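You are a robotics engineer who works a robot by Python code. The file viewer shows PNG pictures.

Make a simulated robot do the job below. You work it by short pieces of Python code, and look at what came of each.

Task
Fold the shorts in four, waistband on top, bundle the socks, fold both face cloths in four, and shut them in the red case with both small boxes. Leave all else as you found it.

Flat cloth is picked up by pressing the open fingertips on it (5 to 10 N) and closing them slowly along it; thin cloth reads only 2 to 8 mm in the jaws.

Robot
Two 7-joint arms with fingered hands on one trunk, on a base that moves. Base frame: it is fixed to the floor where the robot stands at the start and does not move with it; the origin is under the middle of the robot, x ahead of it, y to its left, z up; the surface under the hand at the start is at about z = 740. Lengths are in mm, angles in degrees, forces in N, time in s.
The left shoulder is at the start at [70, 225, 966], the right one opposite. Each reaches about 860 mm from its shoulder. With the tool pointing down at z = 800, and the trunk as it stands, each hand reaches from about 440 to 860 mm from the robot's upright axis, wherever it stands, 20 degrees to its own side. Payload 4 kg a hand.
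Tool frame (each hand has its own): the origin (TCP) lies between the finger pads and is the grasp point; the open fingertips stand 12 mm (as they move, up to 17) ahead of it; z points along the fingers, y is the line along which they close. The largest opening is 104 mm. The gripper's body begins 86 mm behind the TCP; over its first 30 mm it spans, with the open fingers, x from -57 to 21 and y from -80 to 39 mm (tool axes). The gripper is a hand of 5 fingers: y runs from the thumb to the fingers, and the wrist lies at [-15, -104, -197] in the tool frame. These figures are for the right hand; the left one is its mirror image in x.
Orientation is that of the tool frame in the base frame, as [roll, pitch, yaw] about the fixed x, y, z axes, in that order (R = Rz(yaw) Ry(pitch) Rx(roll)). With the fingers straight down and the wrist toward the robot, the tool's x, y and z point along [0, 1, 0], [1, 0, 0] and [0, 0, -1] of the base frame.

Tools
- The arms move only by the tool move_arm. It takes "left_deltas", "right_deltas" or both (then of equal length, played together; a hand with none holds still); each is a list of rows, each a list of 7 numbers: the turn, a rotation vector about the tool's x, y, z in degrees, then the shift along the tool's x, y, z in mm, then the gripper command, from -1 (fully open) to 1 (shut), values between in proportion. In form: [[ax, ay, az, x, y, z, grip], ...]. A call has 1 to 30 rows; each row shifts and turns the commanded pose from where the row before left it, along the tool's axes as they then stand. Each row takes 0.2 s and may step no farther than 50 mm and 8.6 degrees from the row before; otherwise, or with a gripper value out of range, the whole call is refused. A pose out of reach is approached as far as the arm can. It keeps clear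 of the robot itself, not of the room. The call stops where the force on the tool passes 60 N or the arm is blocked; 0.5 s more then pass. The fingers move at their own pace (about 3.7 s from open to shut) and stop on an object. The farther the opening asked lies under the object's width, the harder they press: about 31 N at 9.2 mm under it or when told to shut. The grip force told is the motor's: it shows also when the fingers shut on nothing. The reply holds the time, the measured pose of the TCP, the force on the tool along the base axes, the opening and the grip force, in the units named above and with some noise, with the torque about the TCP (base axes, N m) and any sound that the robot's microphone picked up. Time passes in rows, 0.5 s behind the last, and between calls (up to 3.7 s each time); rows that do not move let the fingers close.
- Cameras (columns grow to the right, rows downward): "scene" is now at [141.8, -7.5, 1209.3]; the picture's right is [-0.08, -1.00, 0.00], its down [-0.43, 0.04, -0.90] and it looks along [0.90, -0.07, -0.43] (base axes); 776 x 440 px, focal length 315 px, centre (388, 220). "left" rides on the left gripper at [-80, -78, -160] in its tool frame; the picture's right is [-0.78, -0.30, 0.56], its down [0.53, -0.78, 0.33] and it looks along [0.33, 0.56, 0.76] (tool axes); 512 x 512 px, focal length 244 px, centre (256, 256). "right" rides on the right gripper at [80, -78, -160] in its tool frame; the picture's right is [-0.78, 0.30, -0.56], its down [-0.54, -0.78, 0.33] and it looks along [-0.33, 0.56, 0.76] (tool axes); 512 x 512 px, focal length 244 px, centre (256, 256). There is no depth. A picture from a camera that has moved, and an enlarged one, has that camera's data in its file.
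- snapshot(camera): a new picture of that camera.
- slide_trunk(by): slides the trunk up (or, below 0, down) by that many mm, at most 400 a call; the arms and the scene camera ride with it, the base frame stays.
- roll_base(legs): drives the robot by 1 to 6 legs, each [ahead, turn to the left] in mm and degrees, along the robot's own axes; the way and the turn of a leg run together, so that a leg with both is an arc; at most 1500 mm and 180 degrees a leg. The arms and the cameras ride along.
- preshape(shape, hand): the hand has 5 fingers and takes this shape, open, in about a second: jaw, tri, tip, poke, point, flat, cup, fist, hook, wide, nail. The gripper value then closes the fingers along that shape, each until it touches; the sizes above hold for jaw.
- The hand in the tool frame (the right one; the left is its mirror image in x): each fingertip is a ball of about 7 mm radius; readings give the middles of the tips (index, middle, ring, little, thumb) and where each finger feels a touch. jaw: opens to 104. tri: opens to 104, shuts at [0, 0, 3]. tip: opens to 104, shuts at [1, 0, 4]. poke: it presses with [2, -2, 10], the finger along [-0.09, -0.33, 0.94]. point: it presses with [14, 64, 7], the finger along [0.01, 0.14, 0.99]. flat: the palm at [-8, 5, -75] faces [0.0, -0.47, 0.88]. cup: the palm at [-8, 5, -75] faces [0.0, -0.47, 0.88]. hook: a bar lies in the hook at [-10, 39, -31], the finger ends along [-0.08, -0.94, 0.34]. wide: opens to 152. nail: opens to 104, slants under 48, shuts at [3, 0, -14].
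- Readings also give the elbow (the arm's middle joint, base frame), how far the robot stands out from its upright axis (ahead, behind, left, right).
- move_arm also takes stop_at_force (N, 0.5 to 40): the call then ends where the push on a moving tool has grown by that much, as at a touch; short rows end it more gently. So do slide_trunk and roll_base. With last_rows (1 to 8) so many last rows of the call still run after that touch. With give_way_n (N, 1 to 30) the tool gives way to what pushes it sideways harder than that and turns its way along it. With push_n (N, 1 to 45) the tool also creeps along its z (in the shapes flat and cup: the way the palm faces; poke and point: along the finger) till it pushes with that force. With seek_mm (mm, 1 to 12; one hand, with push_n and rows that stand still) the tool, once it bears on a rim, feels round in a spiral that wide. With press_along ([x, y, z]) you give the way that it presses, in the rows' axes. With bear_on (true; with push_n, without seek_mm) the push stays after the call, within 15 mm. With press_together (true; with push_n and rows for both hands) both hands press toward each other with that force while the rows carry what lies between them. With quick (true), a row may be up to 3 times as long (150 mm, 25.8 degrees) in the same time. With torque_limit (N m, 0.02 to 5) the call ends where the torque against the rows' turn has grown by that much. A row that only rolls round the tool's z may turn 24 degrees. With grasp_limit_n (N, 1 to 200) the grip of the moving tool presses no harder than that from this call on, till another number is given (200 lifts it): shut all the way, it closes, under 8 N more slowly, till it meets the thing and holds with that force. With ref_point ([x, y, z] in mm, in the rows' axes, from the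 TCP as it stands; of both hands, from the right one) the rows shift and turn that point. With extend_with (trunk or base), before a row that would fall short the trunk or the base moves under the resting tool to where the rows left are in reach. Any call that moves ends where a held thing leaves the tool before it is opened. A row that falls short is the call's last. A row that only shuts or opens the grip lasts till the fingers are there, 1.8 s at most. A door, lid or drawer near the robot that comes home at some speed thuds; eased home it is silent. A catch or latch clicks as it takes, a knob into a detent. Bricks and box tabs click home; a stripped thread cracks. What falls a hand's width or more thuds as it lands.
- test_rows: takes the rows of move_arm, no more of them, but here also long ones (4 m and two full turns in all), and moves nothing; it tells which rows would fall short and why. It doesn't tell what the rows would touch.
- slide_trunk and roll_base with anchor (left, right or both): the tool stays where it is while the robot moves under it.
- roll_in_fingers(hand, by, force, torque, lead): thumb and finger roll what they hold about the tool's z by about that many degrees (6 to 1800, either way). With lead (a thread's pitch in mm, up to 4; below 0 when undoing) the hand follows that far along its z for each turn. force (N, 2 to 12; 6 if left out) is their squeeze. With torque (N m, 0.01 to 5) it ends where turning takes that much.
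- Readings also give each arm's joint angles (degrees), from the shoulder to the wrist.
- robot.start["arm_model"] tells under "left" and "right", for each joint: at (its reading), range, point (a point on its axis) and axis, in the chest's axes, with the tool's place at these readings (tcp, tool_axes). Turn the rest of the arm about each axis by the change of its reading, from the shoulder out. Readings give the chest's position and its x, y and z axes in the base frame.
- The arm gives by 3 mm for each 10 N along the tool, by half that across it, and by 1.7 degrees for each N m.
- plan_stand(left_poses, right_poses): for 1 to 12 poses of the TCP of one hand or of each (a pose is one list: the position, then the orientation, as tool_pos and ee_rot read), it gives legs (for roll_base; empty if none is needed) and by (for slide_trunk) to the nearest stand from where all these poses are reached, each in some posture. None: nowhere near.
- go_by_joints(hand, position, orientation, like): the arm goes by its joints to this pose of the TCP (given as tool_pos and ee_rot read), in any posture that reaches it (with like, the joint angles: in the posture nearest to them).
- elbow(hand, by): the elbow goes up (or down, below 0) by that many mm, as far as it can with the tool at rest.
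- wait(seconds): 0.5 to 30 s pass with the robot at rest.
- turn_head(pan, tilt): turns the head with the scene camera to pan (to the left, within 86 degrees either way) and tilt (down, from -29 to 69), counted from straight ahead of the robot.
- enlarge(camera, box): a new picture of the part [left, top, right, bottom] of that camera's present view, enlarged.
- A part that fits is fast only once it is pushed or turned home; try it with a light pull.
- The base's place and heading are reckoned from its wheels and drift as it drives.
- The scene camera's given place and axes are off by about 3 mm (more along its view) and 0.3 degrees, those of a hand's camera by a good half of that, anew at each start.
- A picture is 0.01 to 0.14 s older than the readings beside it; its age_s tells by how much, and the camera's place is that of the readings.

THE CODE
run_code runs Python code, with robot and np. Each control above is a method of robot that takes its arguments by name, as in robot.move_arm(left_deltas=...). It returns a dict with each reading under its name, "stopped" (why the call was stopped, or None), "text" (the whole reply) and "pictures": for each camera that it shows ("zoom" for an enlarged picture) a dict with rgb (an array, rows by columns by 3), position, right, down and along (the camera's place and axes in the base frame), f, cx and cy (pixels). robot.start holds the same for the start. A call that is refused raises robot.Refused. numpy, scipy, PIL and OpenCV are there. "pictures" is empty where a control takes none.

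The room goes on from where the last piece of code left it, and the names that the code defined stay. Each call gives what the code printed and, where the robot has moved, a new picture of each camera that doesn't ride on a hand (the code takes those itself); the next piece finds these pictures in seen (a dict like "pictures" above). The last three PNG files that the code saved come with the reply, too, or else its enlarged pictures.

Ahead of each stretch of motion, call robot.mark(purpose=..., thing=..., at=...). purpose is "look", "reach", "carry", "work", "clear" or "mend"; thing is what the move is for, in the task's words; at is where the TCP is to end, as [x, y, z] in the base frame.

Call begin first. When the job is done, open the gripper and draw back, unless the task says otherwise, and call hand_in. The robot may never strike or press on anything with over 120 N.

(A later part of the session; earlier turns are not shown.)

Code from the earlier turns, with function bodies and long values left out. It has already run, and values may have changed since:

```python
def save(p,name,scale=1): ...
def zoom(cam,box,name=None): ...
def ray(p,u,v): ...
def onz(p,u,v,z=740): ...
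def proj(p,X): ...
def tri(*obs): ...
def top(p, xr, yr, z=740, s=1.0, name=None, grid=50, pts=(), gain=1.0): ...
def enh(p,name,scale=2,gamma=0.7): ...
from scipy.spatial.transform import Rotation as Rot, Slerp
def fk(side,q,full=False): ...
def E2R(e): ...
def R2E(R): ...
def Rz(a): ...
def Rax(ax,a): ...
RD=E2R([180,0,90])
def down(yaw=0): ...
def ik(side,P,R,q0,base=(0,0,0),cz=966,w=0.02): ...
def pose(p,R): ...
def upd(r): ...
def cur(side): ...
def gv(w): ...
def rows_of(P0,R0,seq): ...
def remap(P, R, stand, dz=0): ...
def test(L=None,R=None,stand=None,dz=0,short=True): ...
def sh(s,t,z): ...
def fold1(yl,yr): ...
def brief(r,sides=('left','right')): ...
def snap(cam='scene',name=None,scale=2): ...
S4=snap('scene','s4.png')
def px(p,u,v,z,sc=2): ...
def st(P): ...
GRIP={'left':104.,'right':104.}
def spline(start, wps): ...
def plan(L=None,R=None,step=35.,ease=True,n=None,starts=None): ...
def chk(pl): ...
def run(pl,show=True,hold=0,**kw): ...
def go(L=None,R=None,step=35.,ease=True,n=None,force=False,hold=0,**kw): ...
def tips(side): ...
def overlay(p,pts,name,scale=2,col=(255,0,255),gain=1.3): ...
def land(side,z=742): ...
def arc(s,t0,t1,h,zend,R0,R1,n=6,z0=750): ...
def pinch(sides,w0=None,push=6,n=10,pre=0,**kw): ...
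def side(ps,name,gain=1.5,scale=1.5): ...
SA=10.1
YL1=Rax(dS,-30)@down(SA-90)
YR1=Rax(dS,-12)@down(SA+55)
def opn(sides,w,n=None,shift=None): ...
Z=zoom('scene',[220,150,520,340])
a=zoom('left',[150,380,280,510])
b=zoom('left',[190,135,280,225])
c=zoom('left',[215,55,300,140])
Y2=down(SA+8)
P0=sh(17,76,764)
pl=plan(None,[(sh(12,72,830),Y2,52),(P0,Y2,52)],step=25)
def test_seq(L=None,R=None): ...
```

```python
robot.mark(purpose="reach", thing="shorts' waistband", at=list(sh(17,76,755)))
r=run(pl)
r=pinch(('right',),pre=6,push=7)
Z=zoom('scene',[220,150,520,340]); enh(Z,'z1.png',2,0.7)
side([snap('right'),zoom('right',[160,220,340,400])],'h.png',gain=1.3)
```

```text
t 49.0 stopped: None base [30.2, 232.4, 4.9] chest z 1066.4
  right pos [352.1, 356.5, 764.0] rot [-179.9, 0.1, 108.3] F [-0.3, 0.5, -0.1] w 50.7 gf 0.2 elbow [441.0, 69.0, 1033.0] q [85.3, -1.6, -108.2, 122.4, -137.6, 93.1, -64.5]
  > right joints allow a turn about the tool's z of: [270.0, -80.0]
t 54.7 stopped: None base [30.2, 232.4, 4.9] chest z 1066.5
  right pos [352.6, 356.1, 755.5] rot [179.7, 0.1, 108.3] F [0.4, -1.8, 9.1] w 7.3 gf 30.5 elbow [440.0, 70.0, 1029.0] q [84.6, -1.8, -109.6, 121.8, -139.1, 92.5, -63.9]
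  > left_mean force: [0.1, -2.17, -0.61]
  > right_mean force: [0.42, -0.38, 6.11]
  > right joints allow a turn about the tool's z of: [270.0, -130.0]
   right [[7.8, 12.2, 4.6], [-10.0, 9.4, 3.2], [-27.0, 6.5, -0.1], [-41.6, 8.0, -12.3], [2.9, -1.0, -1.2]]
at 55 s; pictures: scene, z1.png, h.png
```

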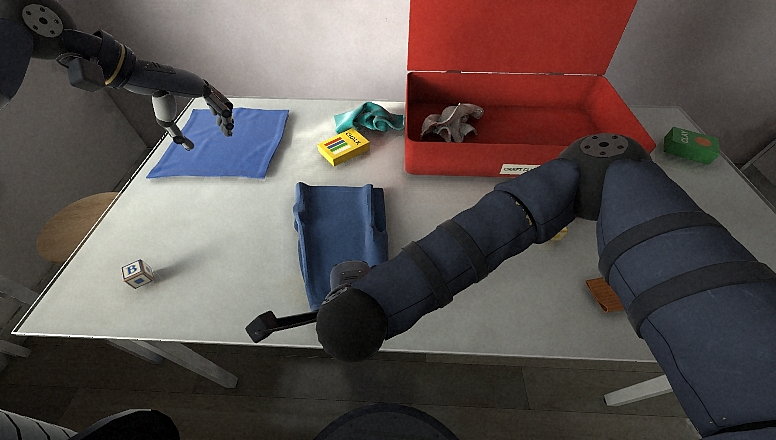

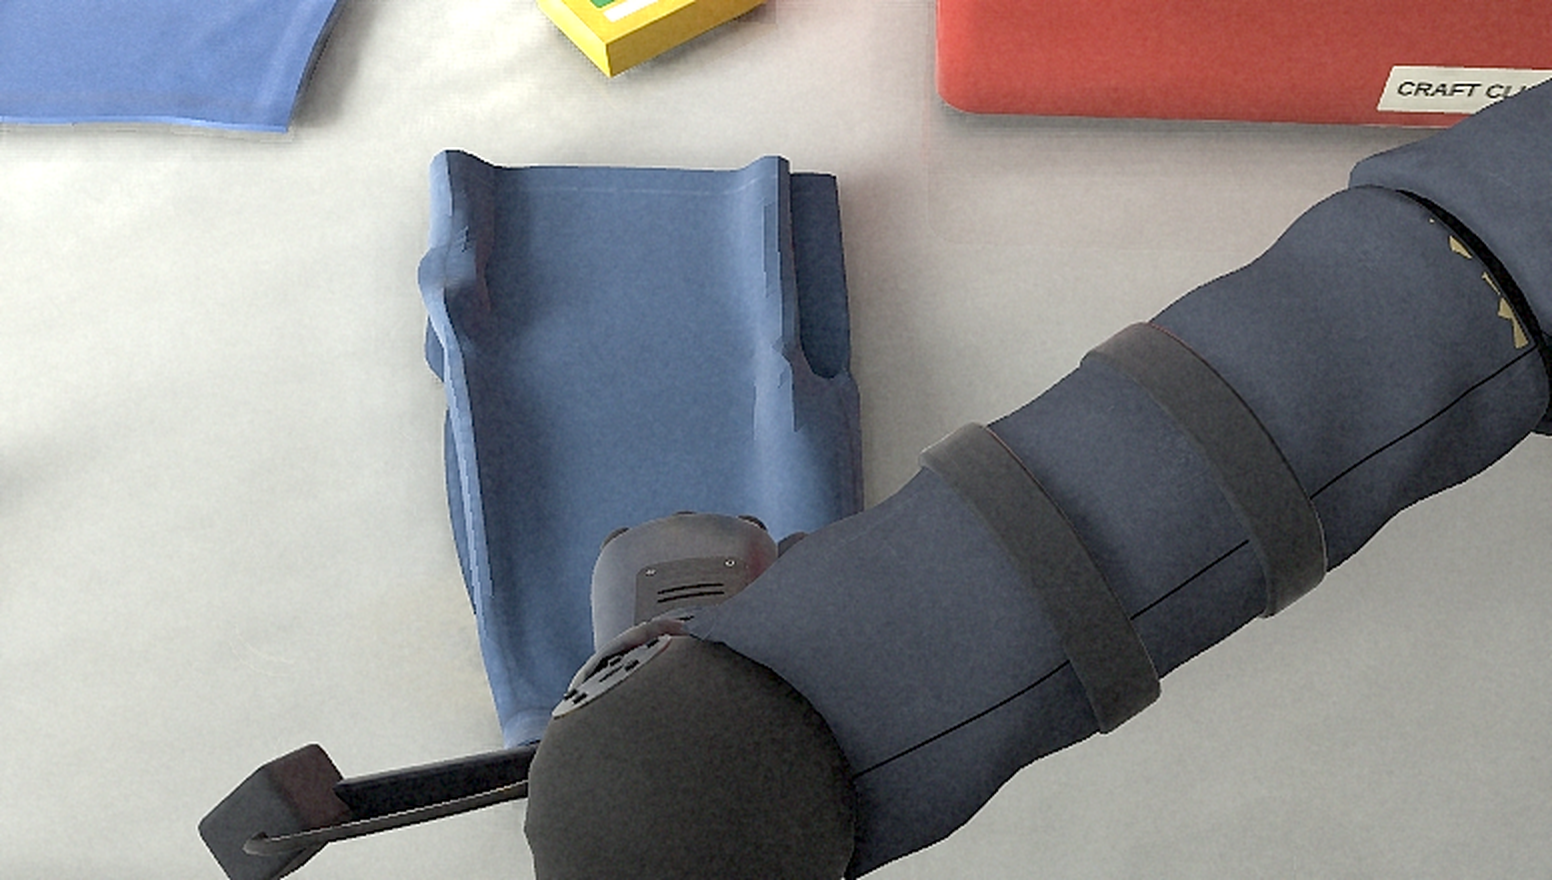

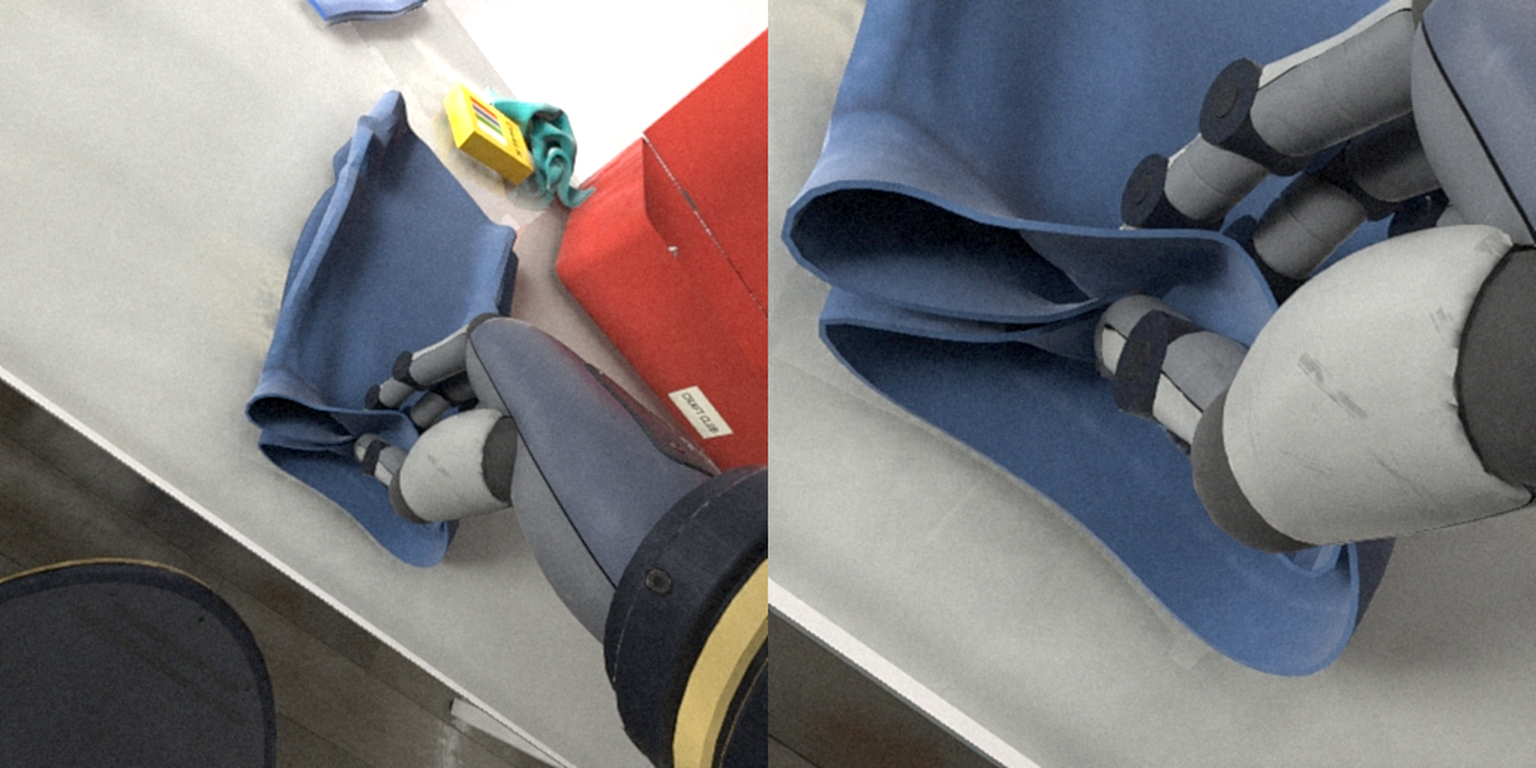

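```python
nT=Rz(SA)@np.array([0,1,0])
print('hem',st(px(Z,620,168,750)),st(px(Z,835,176,745)),st(px(Z,445,152,765)))
Y2=cur('right')[1]; Y3=Rax(nT,18)@down(SA+15)
def arc3(A,B,h,R0,R1,n=8,pw=0.85):
    out=[];A=np.array(A,float);B=np.array(B,float)
    for a in np.linspace(0,180,n+1)[1:]:
        f=(1-np.cos(np.radians(a)))/2
        P=A+(B-A)*f; P[2]+=h*max(0,np.sin(np.radians(a)))**pw
        out.append((P,Slerp([0,1],Rot.from_matrix([R0,R1]))(f).as_matrix(),0))
    return out
A2=arc3(cur('right')[0],sh(270,95,782),112,Y2,Y3)
robot.mark(purpose="work", thing="shorts' waistband", at=list(A2[-1][0]))
r=go(None,A2[:5],step=18)
Z=zoom('scene',[220,130,520,340]); enh(Z,'z1.png',2,0.7)
side([snap('left'),snap('right')],'h.png',gain=1.2)
```

```text
hem [304. 131. 750.] [304.  25. 745.] [299. 213. 765.]
t 58.6 stopped: None base [30.2, 232.4, 4.9] chest z 1066.4
  right pos [523.1, 399.1, 874.0] rot [-167.9, -3.3, 112.3] F [-0.5, 0.4, -0.8] w 1.3 gf 31.0 elbow [445.0, 41.0, 1086.0] q [93.5, 3.5, -90.4, 86.6, -108.3, 77.2, -111.3]
  > right joints allow a turn about the tool's z of: [70.0, -40.0]
at 59 s; pictures: scene, z1.png, h.png
```

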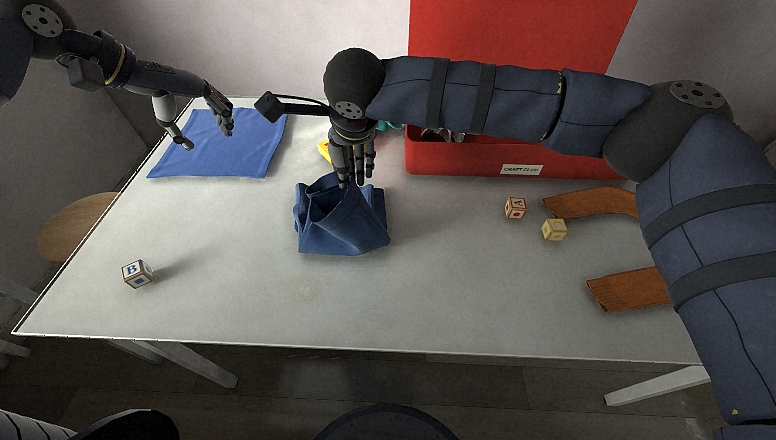

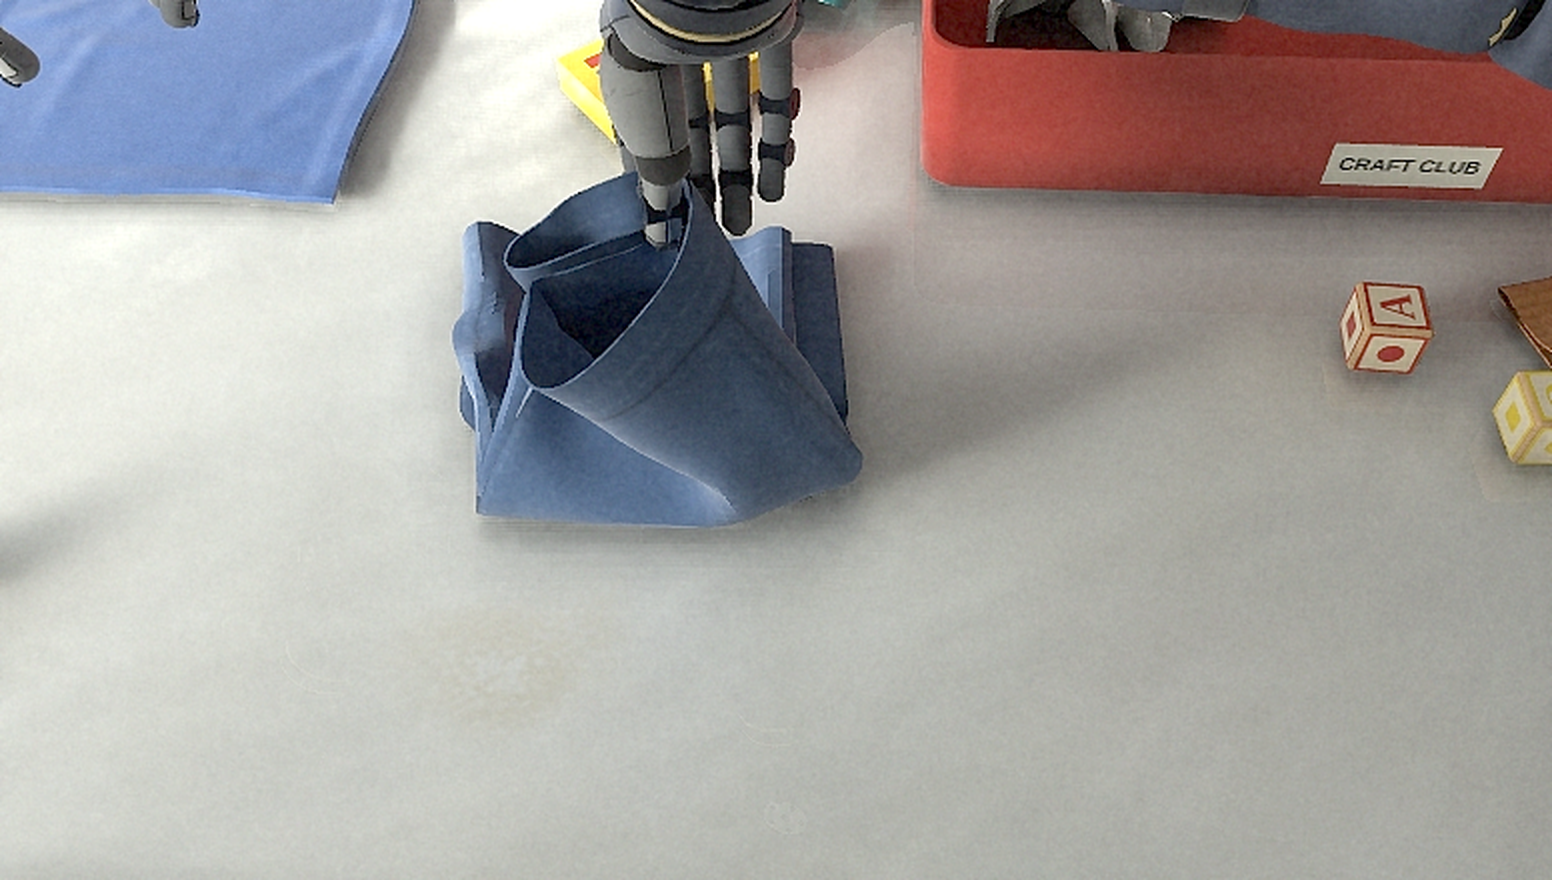

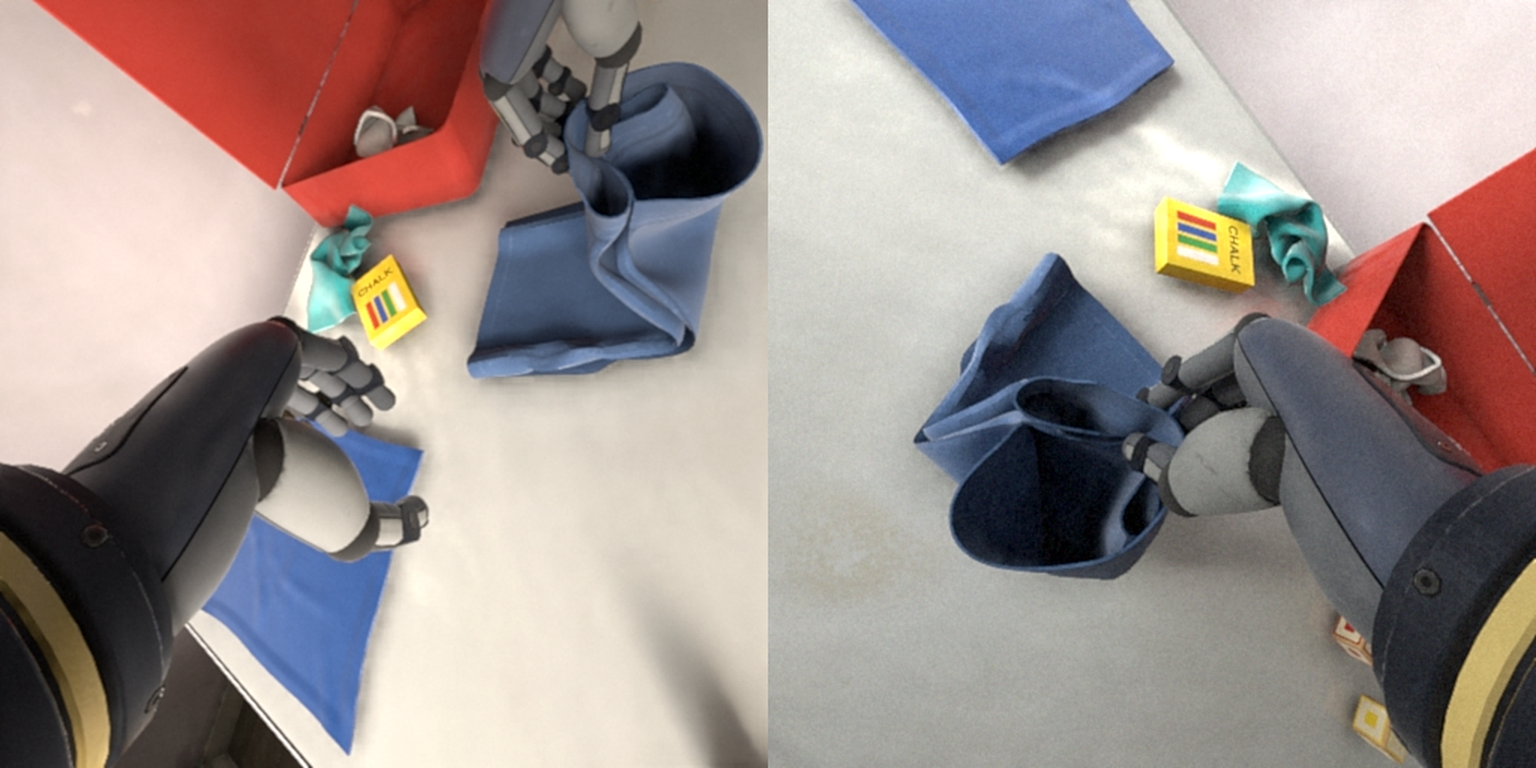

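```python
Y3=Rax(nT,22)@down(SA+12)
r=go(None,[A2[5],(sh(268,93,812),A2[6][1],0),(sh(280,93,780),Y3,0)],step=16)
Z=zoom('scene',[220,130,520,340]); enh(Z,'z1.png',2,0.7)
side([snap('left'),snap('right')],'h.png',gain=1.2)
```

```text
t 61.7 stopped: None base [30.2, 232.4, 4.9] chest z 1066.4
  right pos [608.1, 418.4, 779.8] rot [-158.5, -4.3, 111.5] F [-0.4, 0.8, 0.5] w 0.5 gf 31.2 elbow [427.0, 121.0, 1028.0] q [83.3, -10.6, -91.6, 45.0, -101.3, 70.4, -138.8]
  > right joints allow a turn about the tool's z of: [20.0, -20.0]
at 62 s; pictures: scene, z1.png, h.png
```

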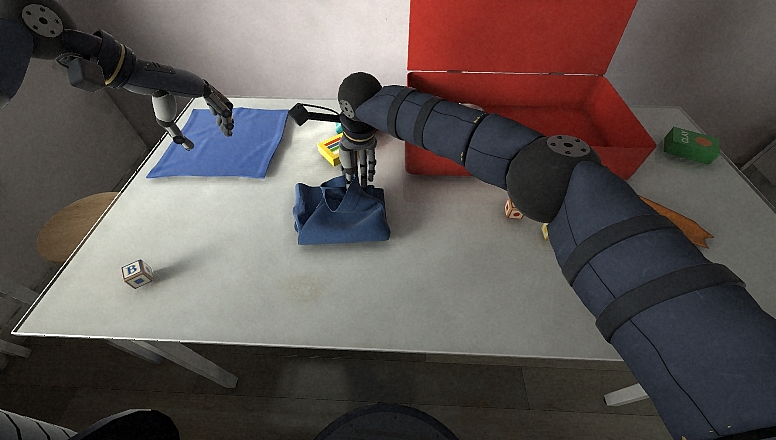

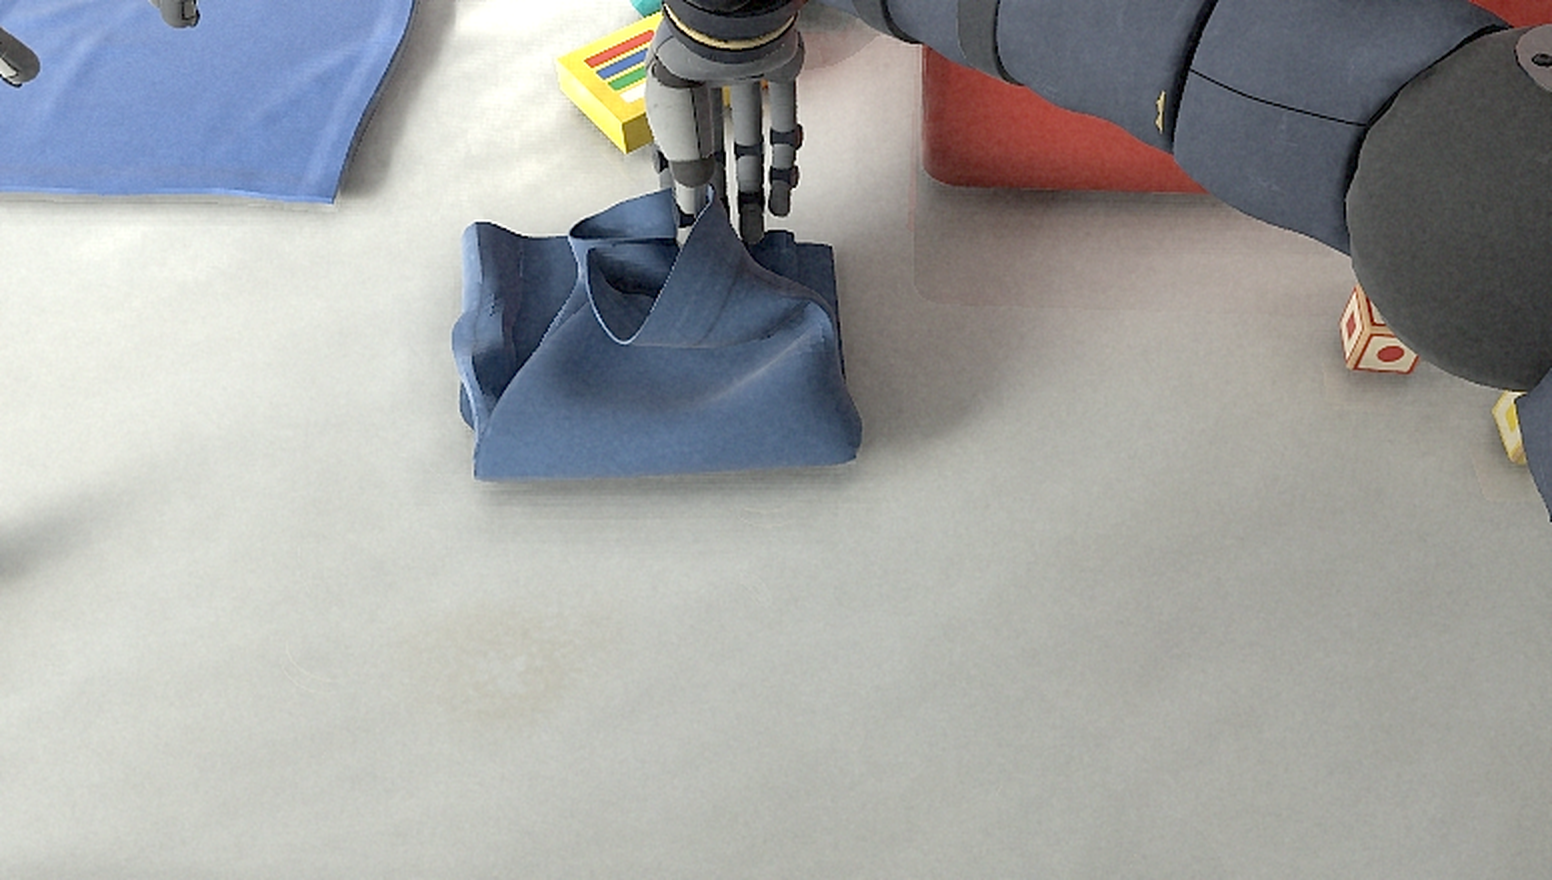

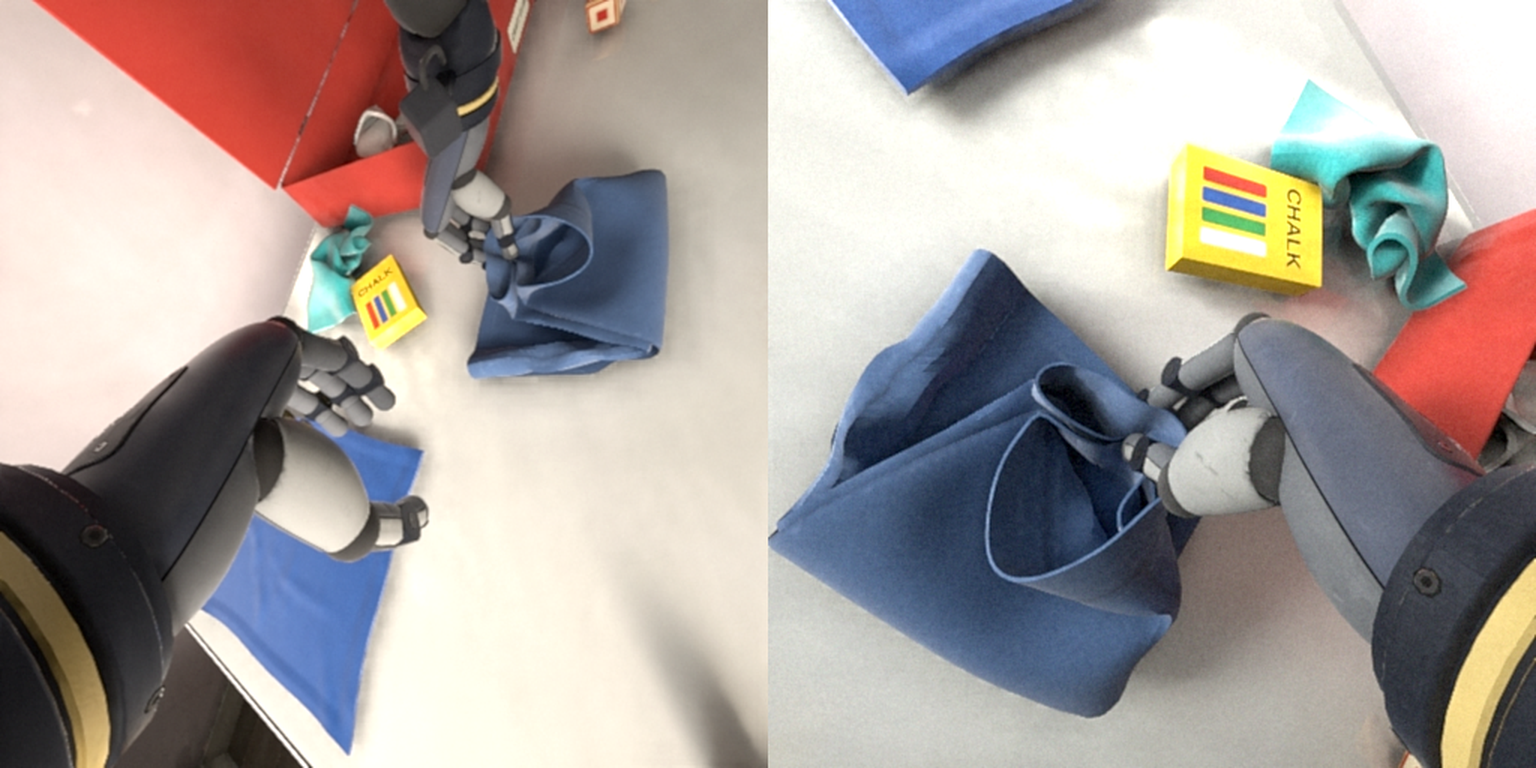

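```python
robot.mark(purpose="clear", thing="shorts' waistband", at=list(sh(200,-100,930)))
r=opn(('right',),24)
r=go(None,[(sh(297,93,800),Rax(nT,15)@down(SA+12),26),(sh(300,85,850),Rax(nT,8)@down(SA+12),40),(sh(200,-100,930),down(SA+20),60)],step=25)
Z=zoom('scene',[250,140,470,290]); enh(Z,'z1.png',2,0.7)
side([zoom('left',[280,80,480,280]),snap('right')],'h.png',gain=1.2)
```

```text
t 67.1 stopped: None base [30.2, 232.4, 4.9] chest z 1066.6
  right pos [563.5, 214.9, 930.7] rot [179.8, 0.1, 120.0] F [1.2, 0.6, 0.0] w 60.6 gf 0.0 elbow [401.0, -150.0, 1105.0] q [97.9, 38.0, -88.3, 111.8, -110.8, 70.0, -126.8]
  > right joints allow a turn about the tool's z of: [330.0, -30.0]
at 67 s; pictures: scene, z1.png, h.png
```

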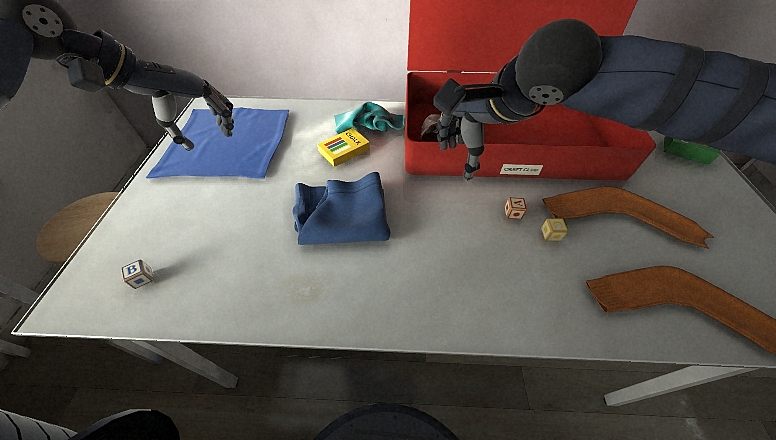

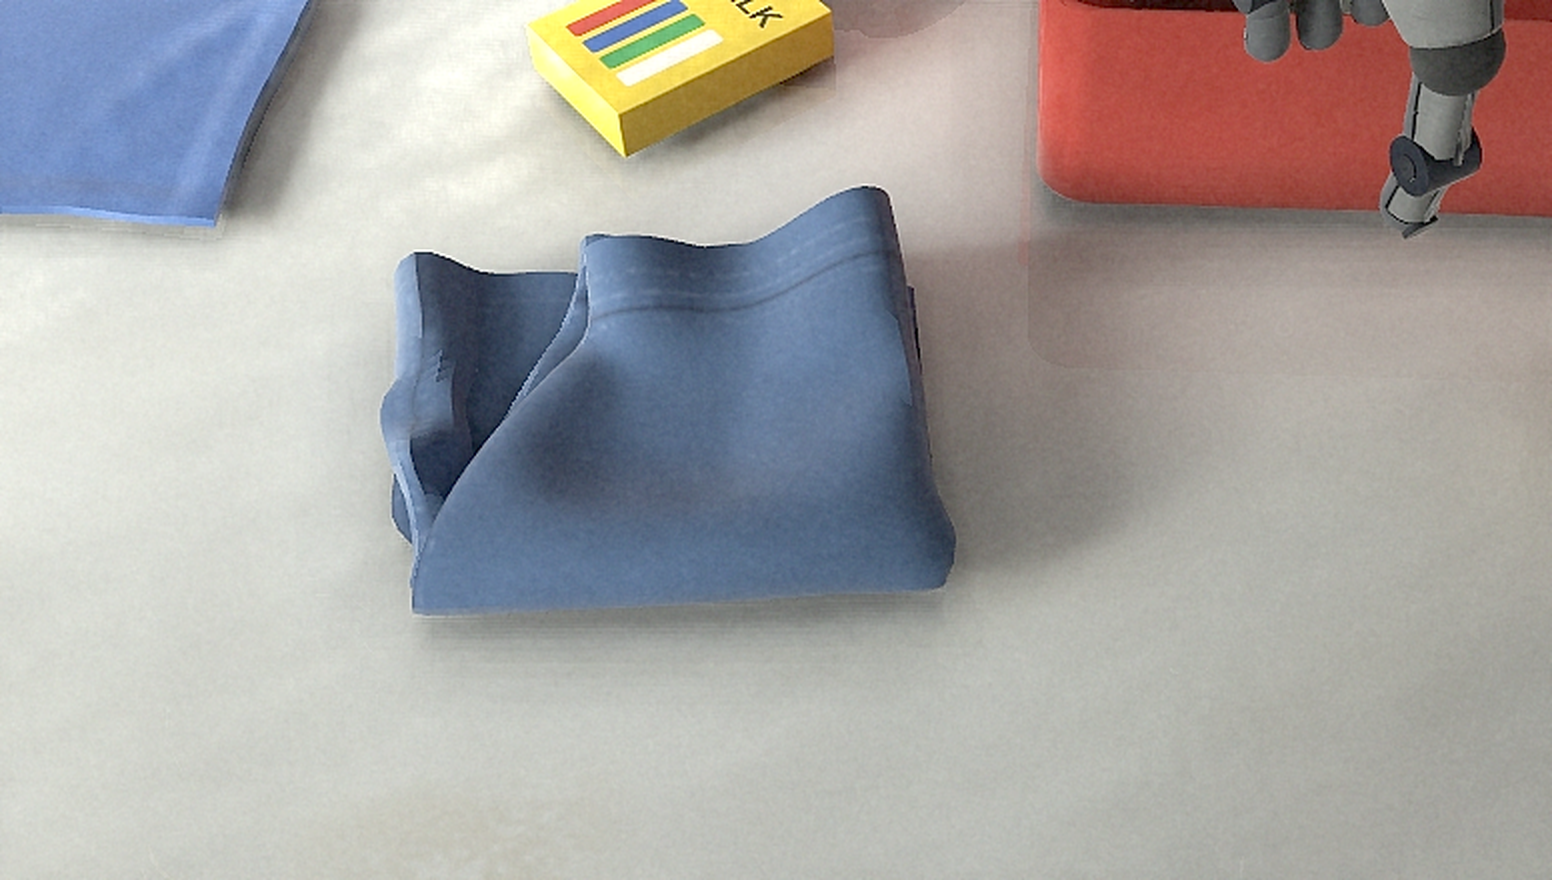

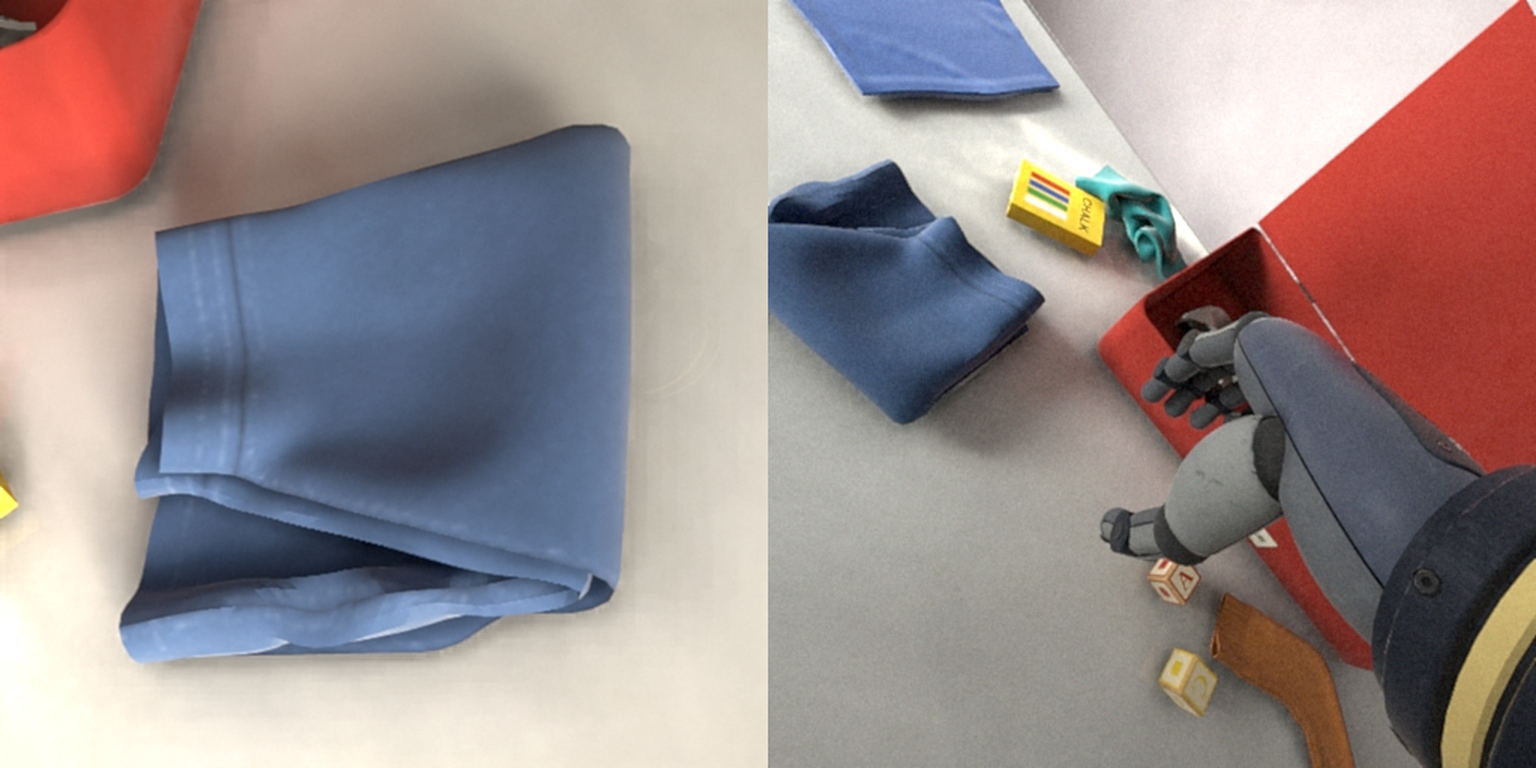

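```python
Lz=zoom('left',[280,80,480,280])
print('crease L',tri((Z,418/2,606/2),(Lz,(612)/1.5,600/1.5)),'crease R',tri((Z,950/2,560/2),(Lz,620/1.5,135/1.5)))
print('waist R',tri((Z,880/2,187/2),(Lz,157/1.5,233/1.5)),'waist L',tri((Z,590/2,237/2),(Lz,161/1.5,471/1.5)),'hem L',tri((Z,405/2,256/2),(Lz,125/1.5,650/1.5)))
top(Z,(400,720),(250,620),z=757,s=2.5,name='t1.png',gain=1.4)
top(S4,(650,1150),(-300,420),z=838,s=2,name='t2.png',gain=1.4)
```

```text
crease L (array([461.3, 490.6, 746.8]), [1.4, 1.4]) crease R (array([507.5, 315.6, 753.8]), [2.3, 2.3])
waist R (array([660.1, 370.1, 778.7]), [0.3, 0.3]) waist L (array([619.8, 475.9, 768.3]), [2.4, 2.4]) hem L (array([609.8, 549.6, 754.9]), [1.9, 1.9])
at 67 s; pictures: t1.png, t2.png
```

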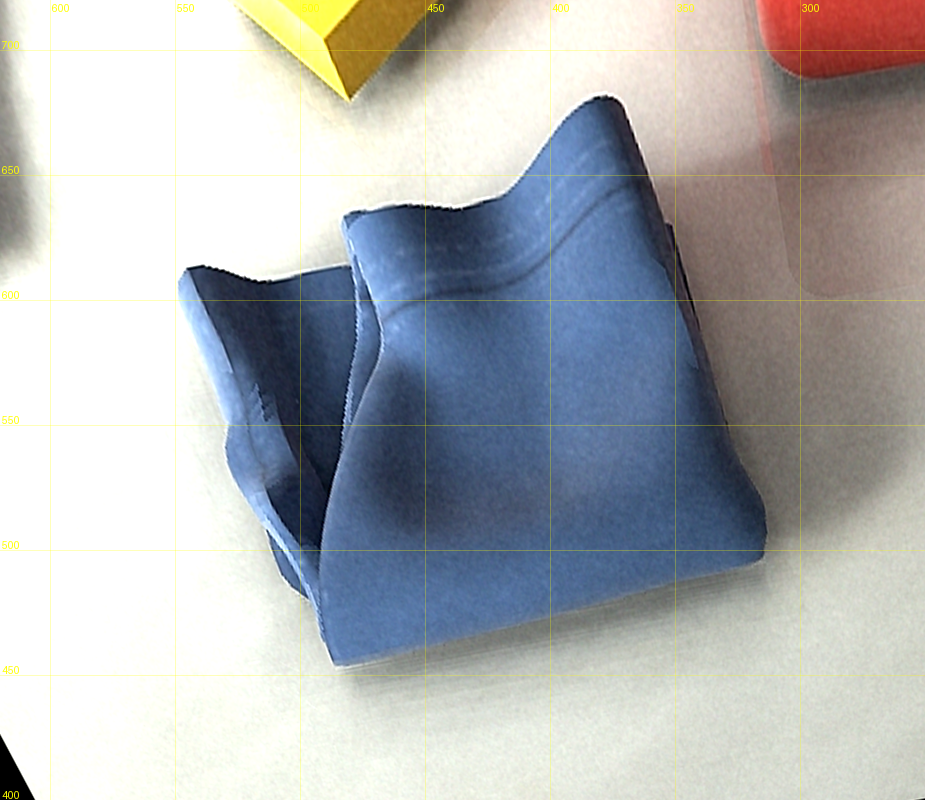

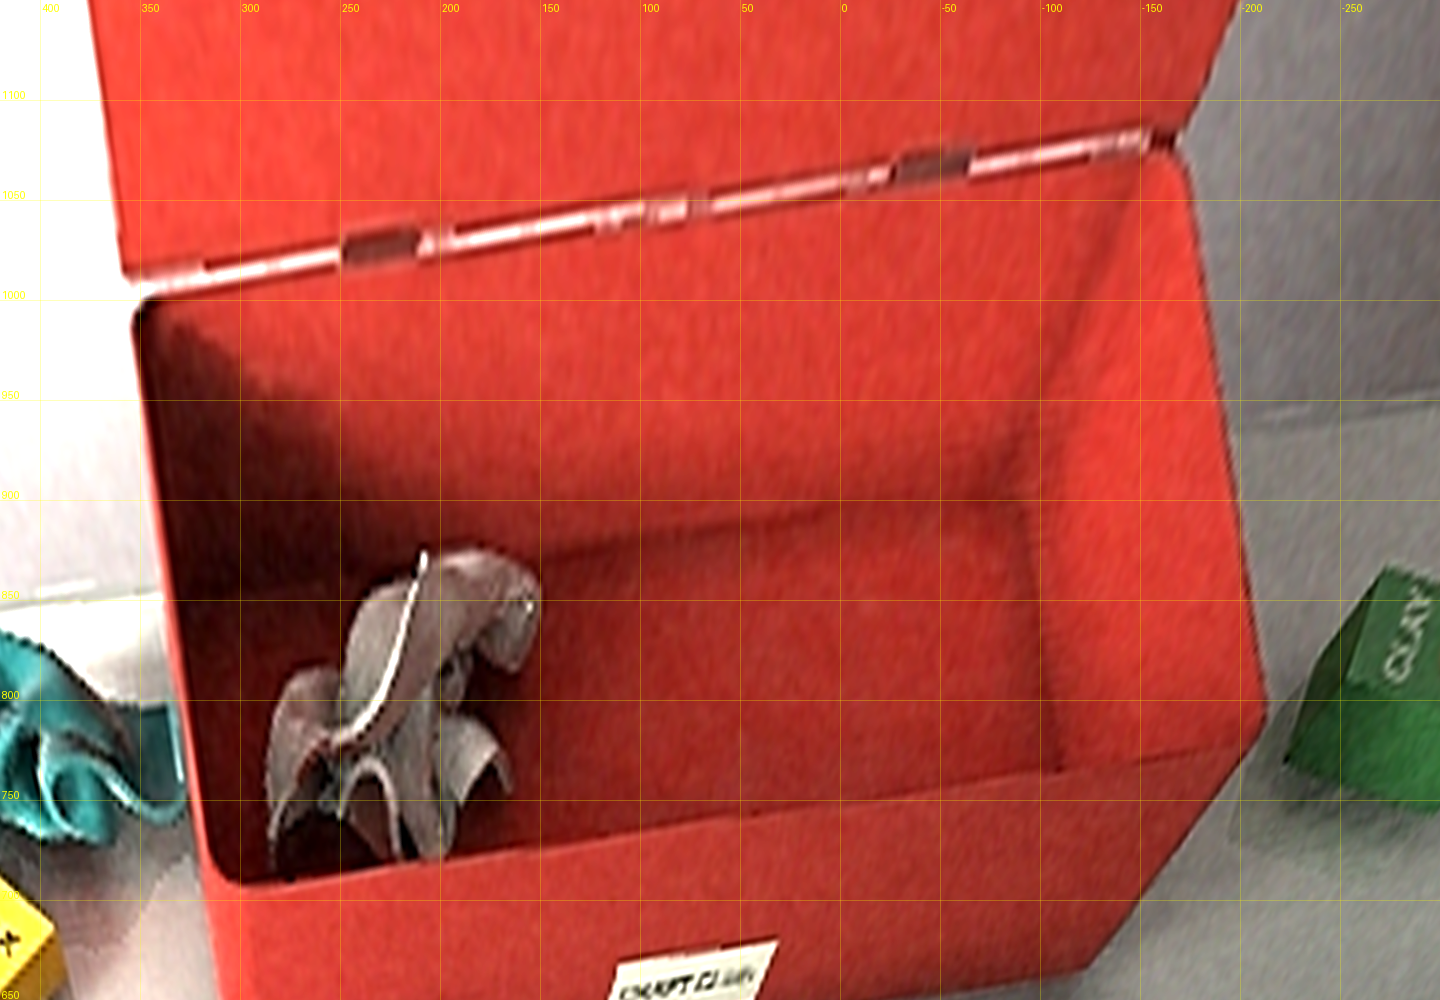

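```python
CO=np.array([703,317,0.]);CA=8.3
def cs(a,b,z): return CO+Rz(CA)@np.array([a,-b,z])
def hand(yaw,pitch=0,roll=0):
    # pitch>0: fingers point ahead (wrist lower); roll>0: wrist leans to the left
    return Rz(yaw)@Rax([0,1,0],-pitch)@Rax([1,0,0],-roll)@RD
def fwd(a): return Rz(a)@np.array([1.,0,0])
G=np.array([476,396,0])+26*fwd(13.5); RG=hand(13.5,8)
plG=plan([(G+[0,20,850],hand(5,6),66),(G+[0,0,768],RG,66)],None,step=30); print(chk(plG))
seqL=[(cs(150,425,1000),hand(CA,15)),(cs(235,425,930),hand(CA,20)),(cs(220,425,870),hand(CA,20)),(cs(180,425,810),hand(CA,14)),(cs(150,425,772),hand(CA,8))]
for stand in [(150,-160,-15),(140,-170,-15),(150,-160,-10),(130,-180,-15)]:
    print(stand,test(seqL,[(np.array([450,-450,1000]),down(0))]*5,stand))
```

```text
(14, 'every row is in reach')
(150, -160, -15) every row is in reach
(140, -170, -15) every row is in reach
(150, -160, -10) right hand would fall short: row 1, 2, 3, 4, 5 (row 1: joint 4 at its end (1 is at the shoulder); short by 28.0 mm and 2.0 degrees; the last pose is in reach with the trunk moved by -50.0 mm; with extend_with the robot looks for a place from which the rows are in reach)
(130, -180, -15) every row is in reach
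at 67 s; pictures: scene
```

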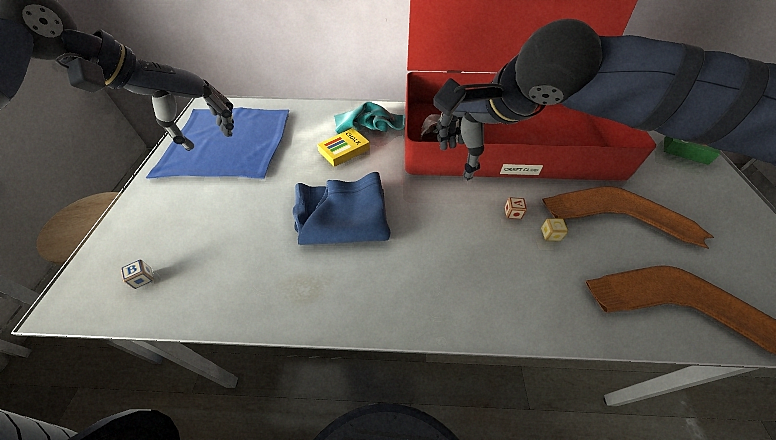

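```python
robot.mark(purpose="reach", thing="folded shorts", at=list(G+[0,0,758]))
r=go([(G+[0,20,850],hand(5,6),66),(G+[0,0,767],RG,66)],[(np.array([535,50,990]),hand(15),60),(np.array([530,10,1000]),hand(10),60)],step=30)
r=pinch(('left',),pre=6,push=6,n=12)
Z=zoom('scene',[250,140,470,290]); enh(Z,'z1.png',2,0.7)
side([zoom('left',[160,200,400,440]),snap('right')],'h.png',gain=1.3)
```

```text
t 70.3 stopped: None base [30.2, 232.4, 4.9] chest z 1066.7
  left pos [501.2, 402.6, 765.6] rot [171.9, -0.2, 103.5] F [0.2, -0.4, -0.1] w 63.7 gf 0.0 elbow [301.0, 688.0, 970.0] q [68.2, 42.0, -91.4, 126.5, 22.5, -90.9, 94.9]
  right pos [530.5, 9.4, 1000.4] rot [179.9, -0.1, 100.4] F [0.6, 0.4, 0.0] w 60.6 gf 0.0 elbow [271.0, -275.0, 1106.0] q [105.6, 69.2, -81.6, 122.8, -100.5, 81.5, -131.1]
  > left joints allow a turn about the tool's z of: [260.0, -80.0]
  > right joints allow a turn about the tool's z of: [320.0, -30.0]
t 77.6 stopped: None base [30.2, 232.4, 4.9] chest z 1066.7
  left pos [503.1, 402.5, 757.2] rot [171.4, -0.1, 103.3] F [0.8, 0.5, 7.3] w 11.4 gf 31.1 elbow [299.0, 687.0, 965.0] q [66.9, 41.9, -91.7, 125.7, 20.6, -89.8, 95.0]
  > left_mean force: [1.26, -0.74, 5.26]
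  > right_mean force: [1.05, 0.38, -0.62]
  > left joints allow a turn about the tool's z of: [80.0, -80.0]
   left [[-5.2, 15.9, 3.3], [10.7, 13.5, 3.5], [27.1, 11.4, 1.0], [43.3, 11.0, -11.9], [-0.9, -2.0, -1.1]]
at 78 s; pictures: scene, z1.png, h.png
```

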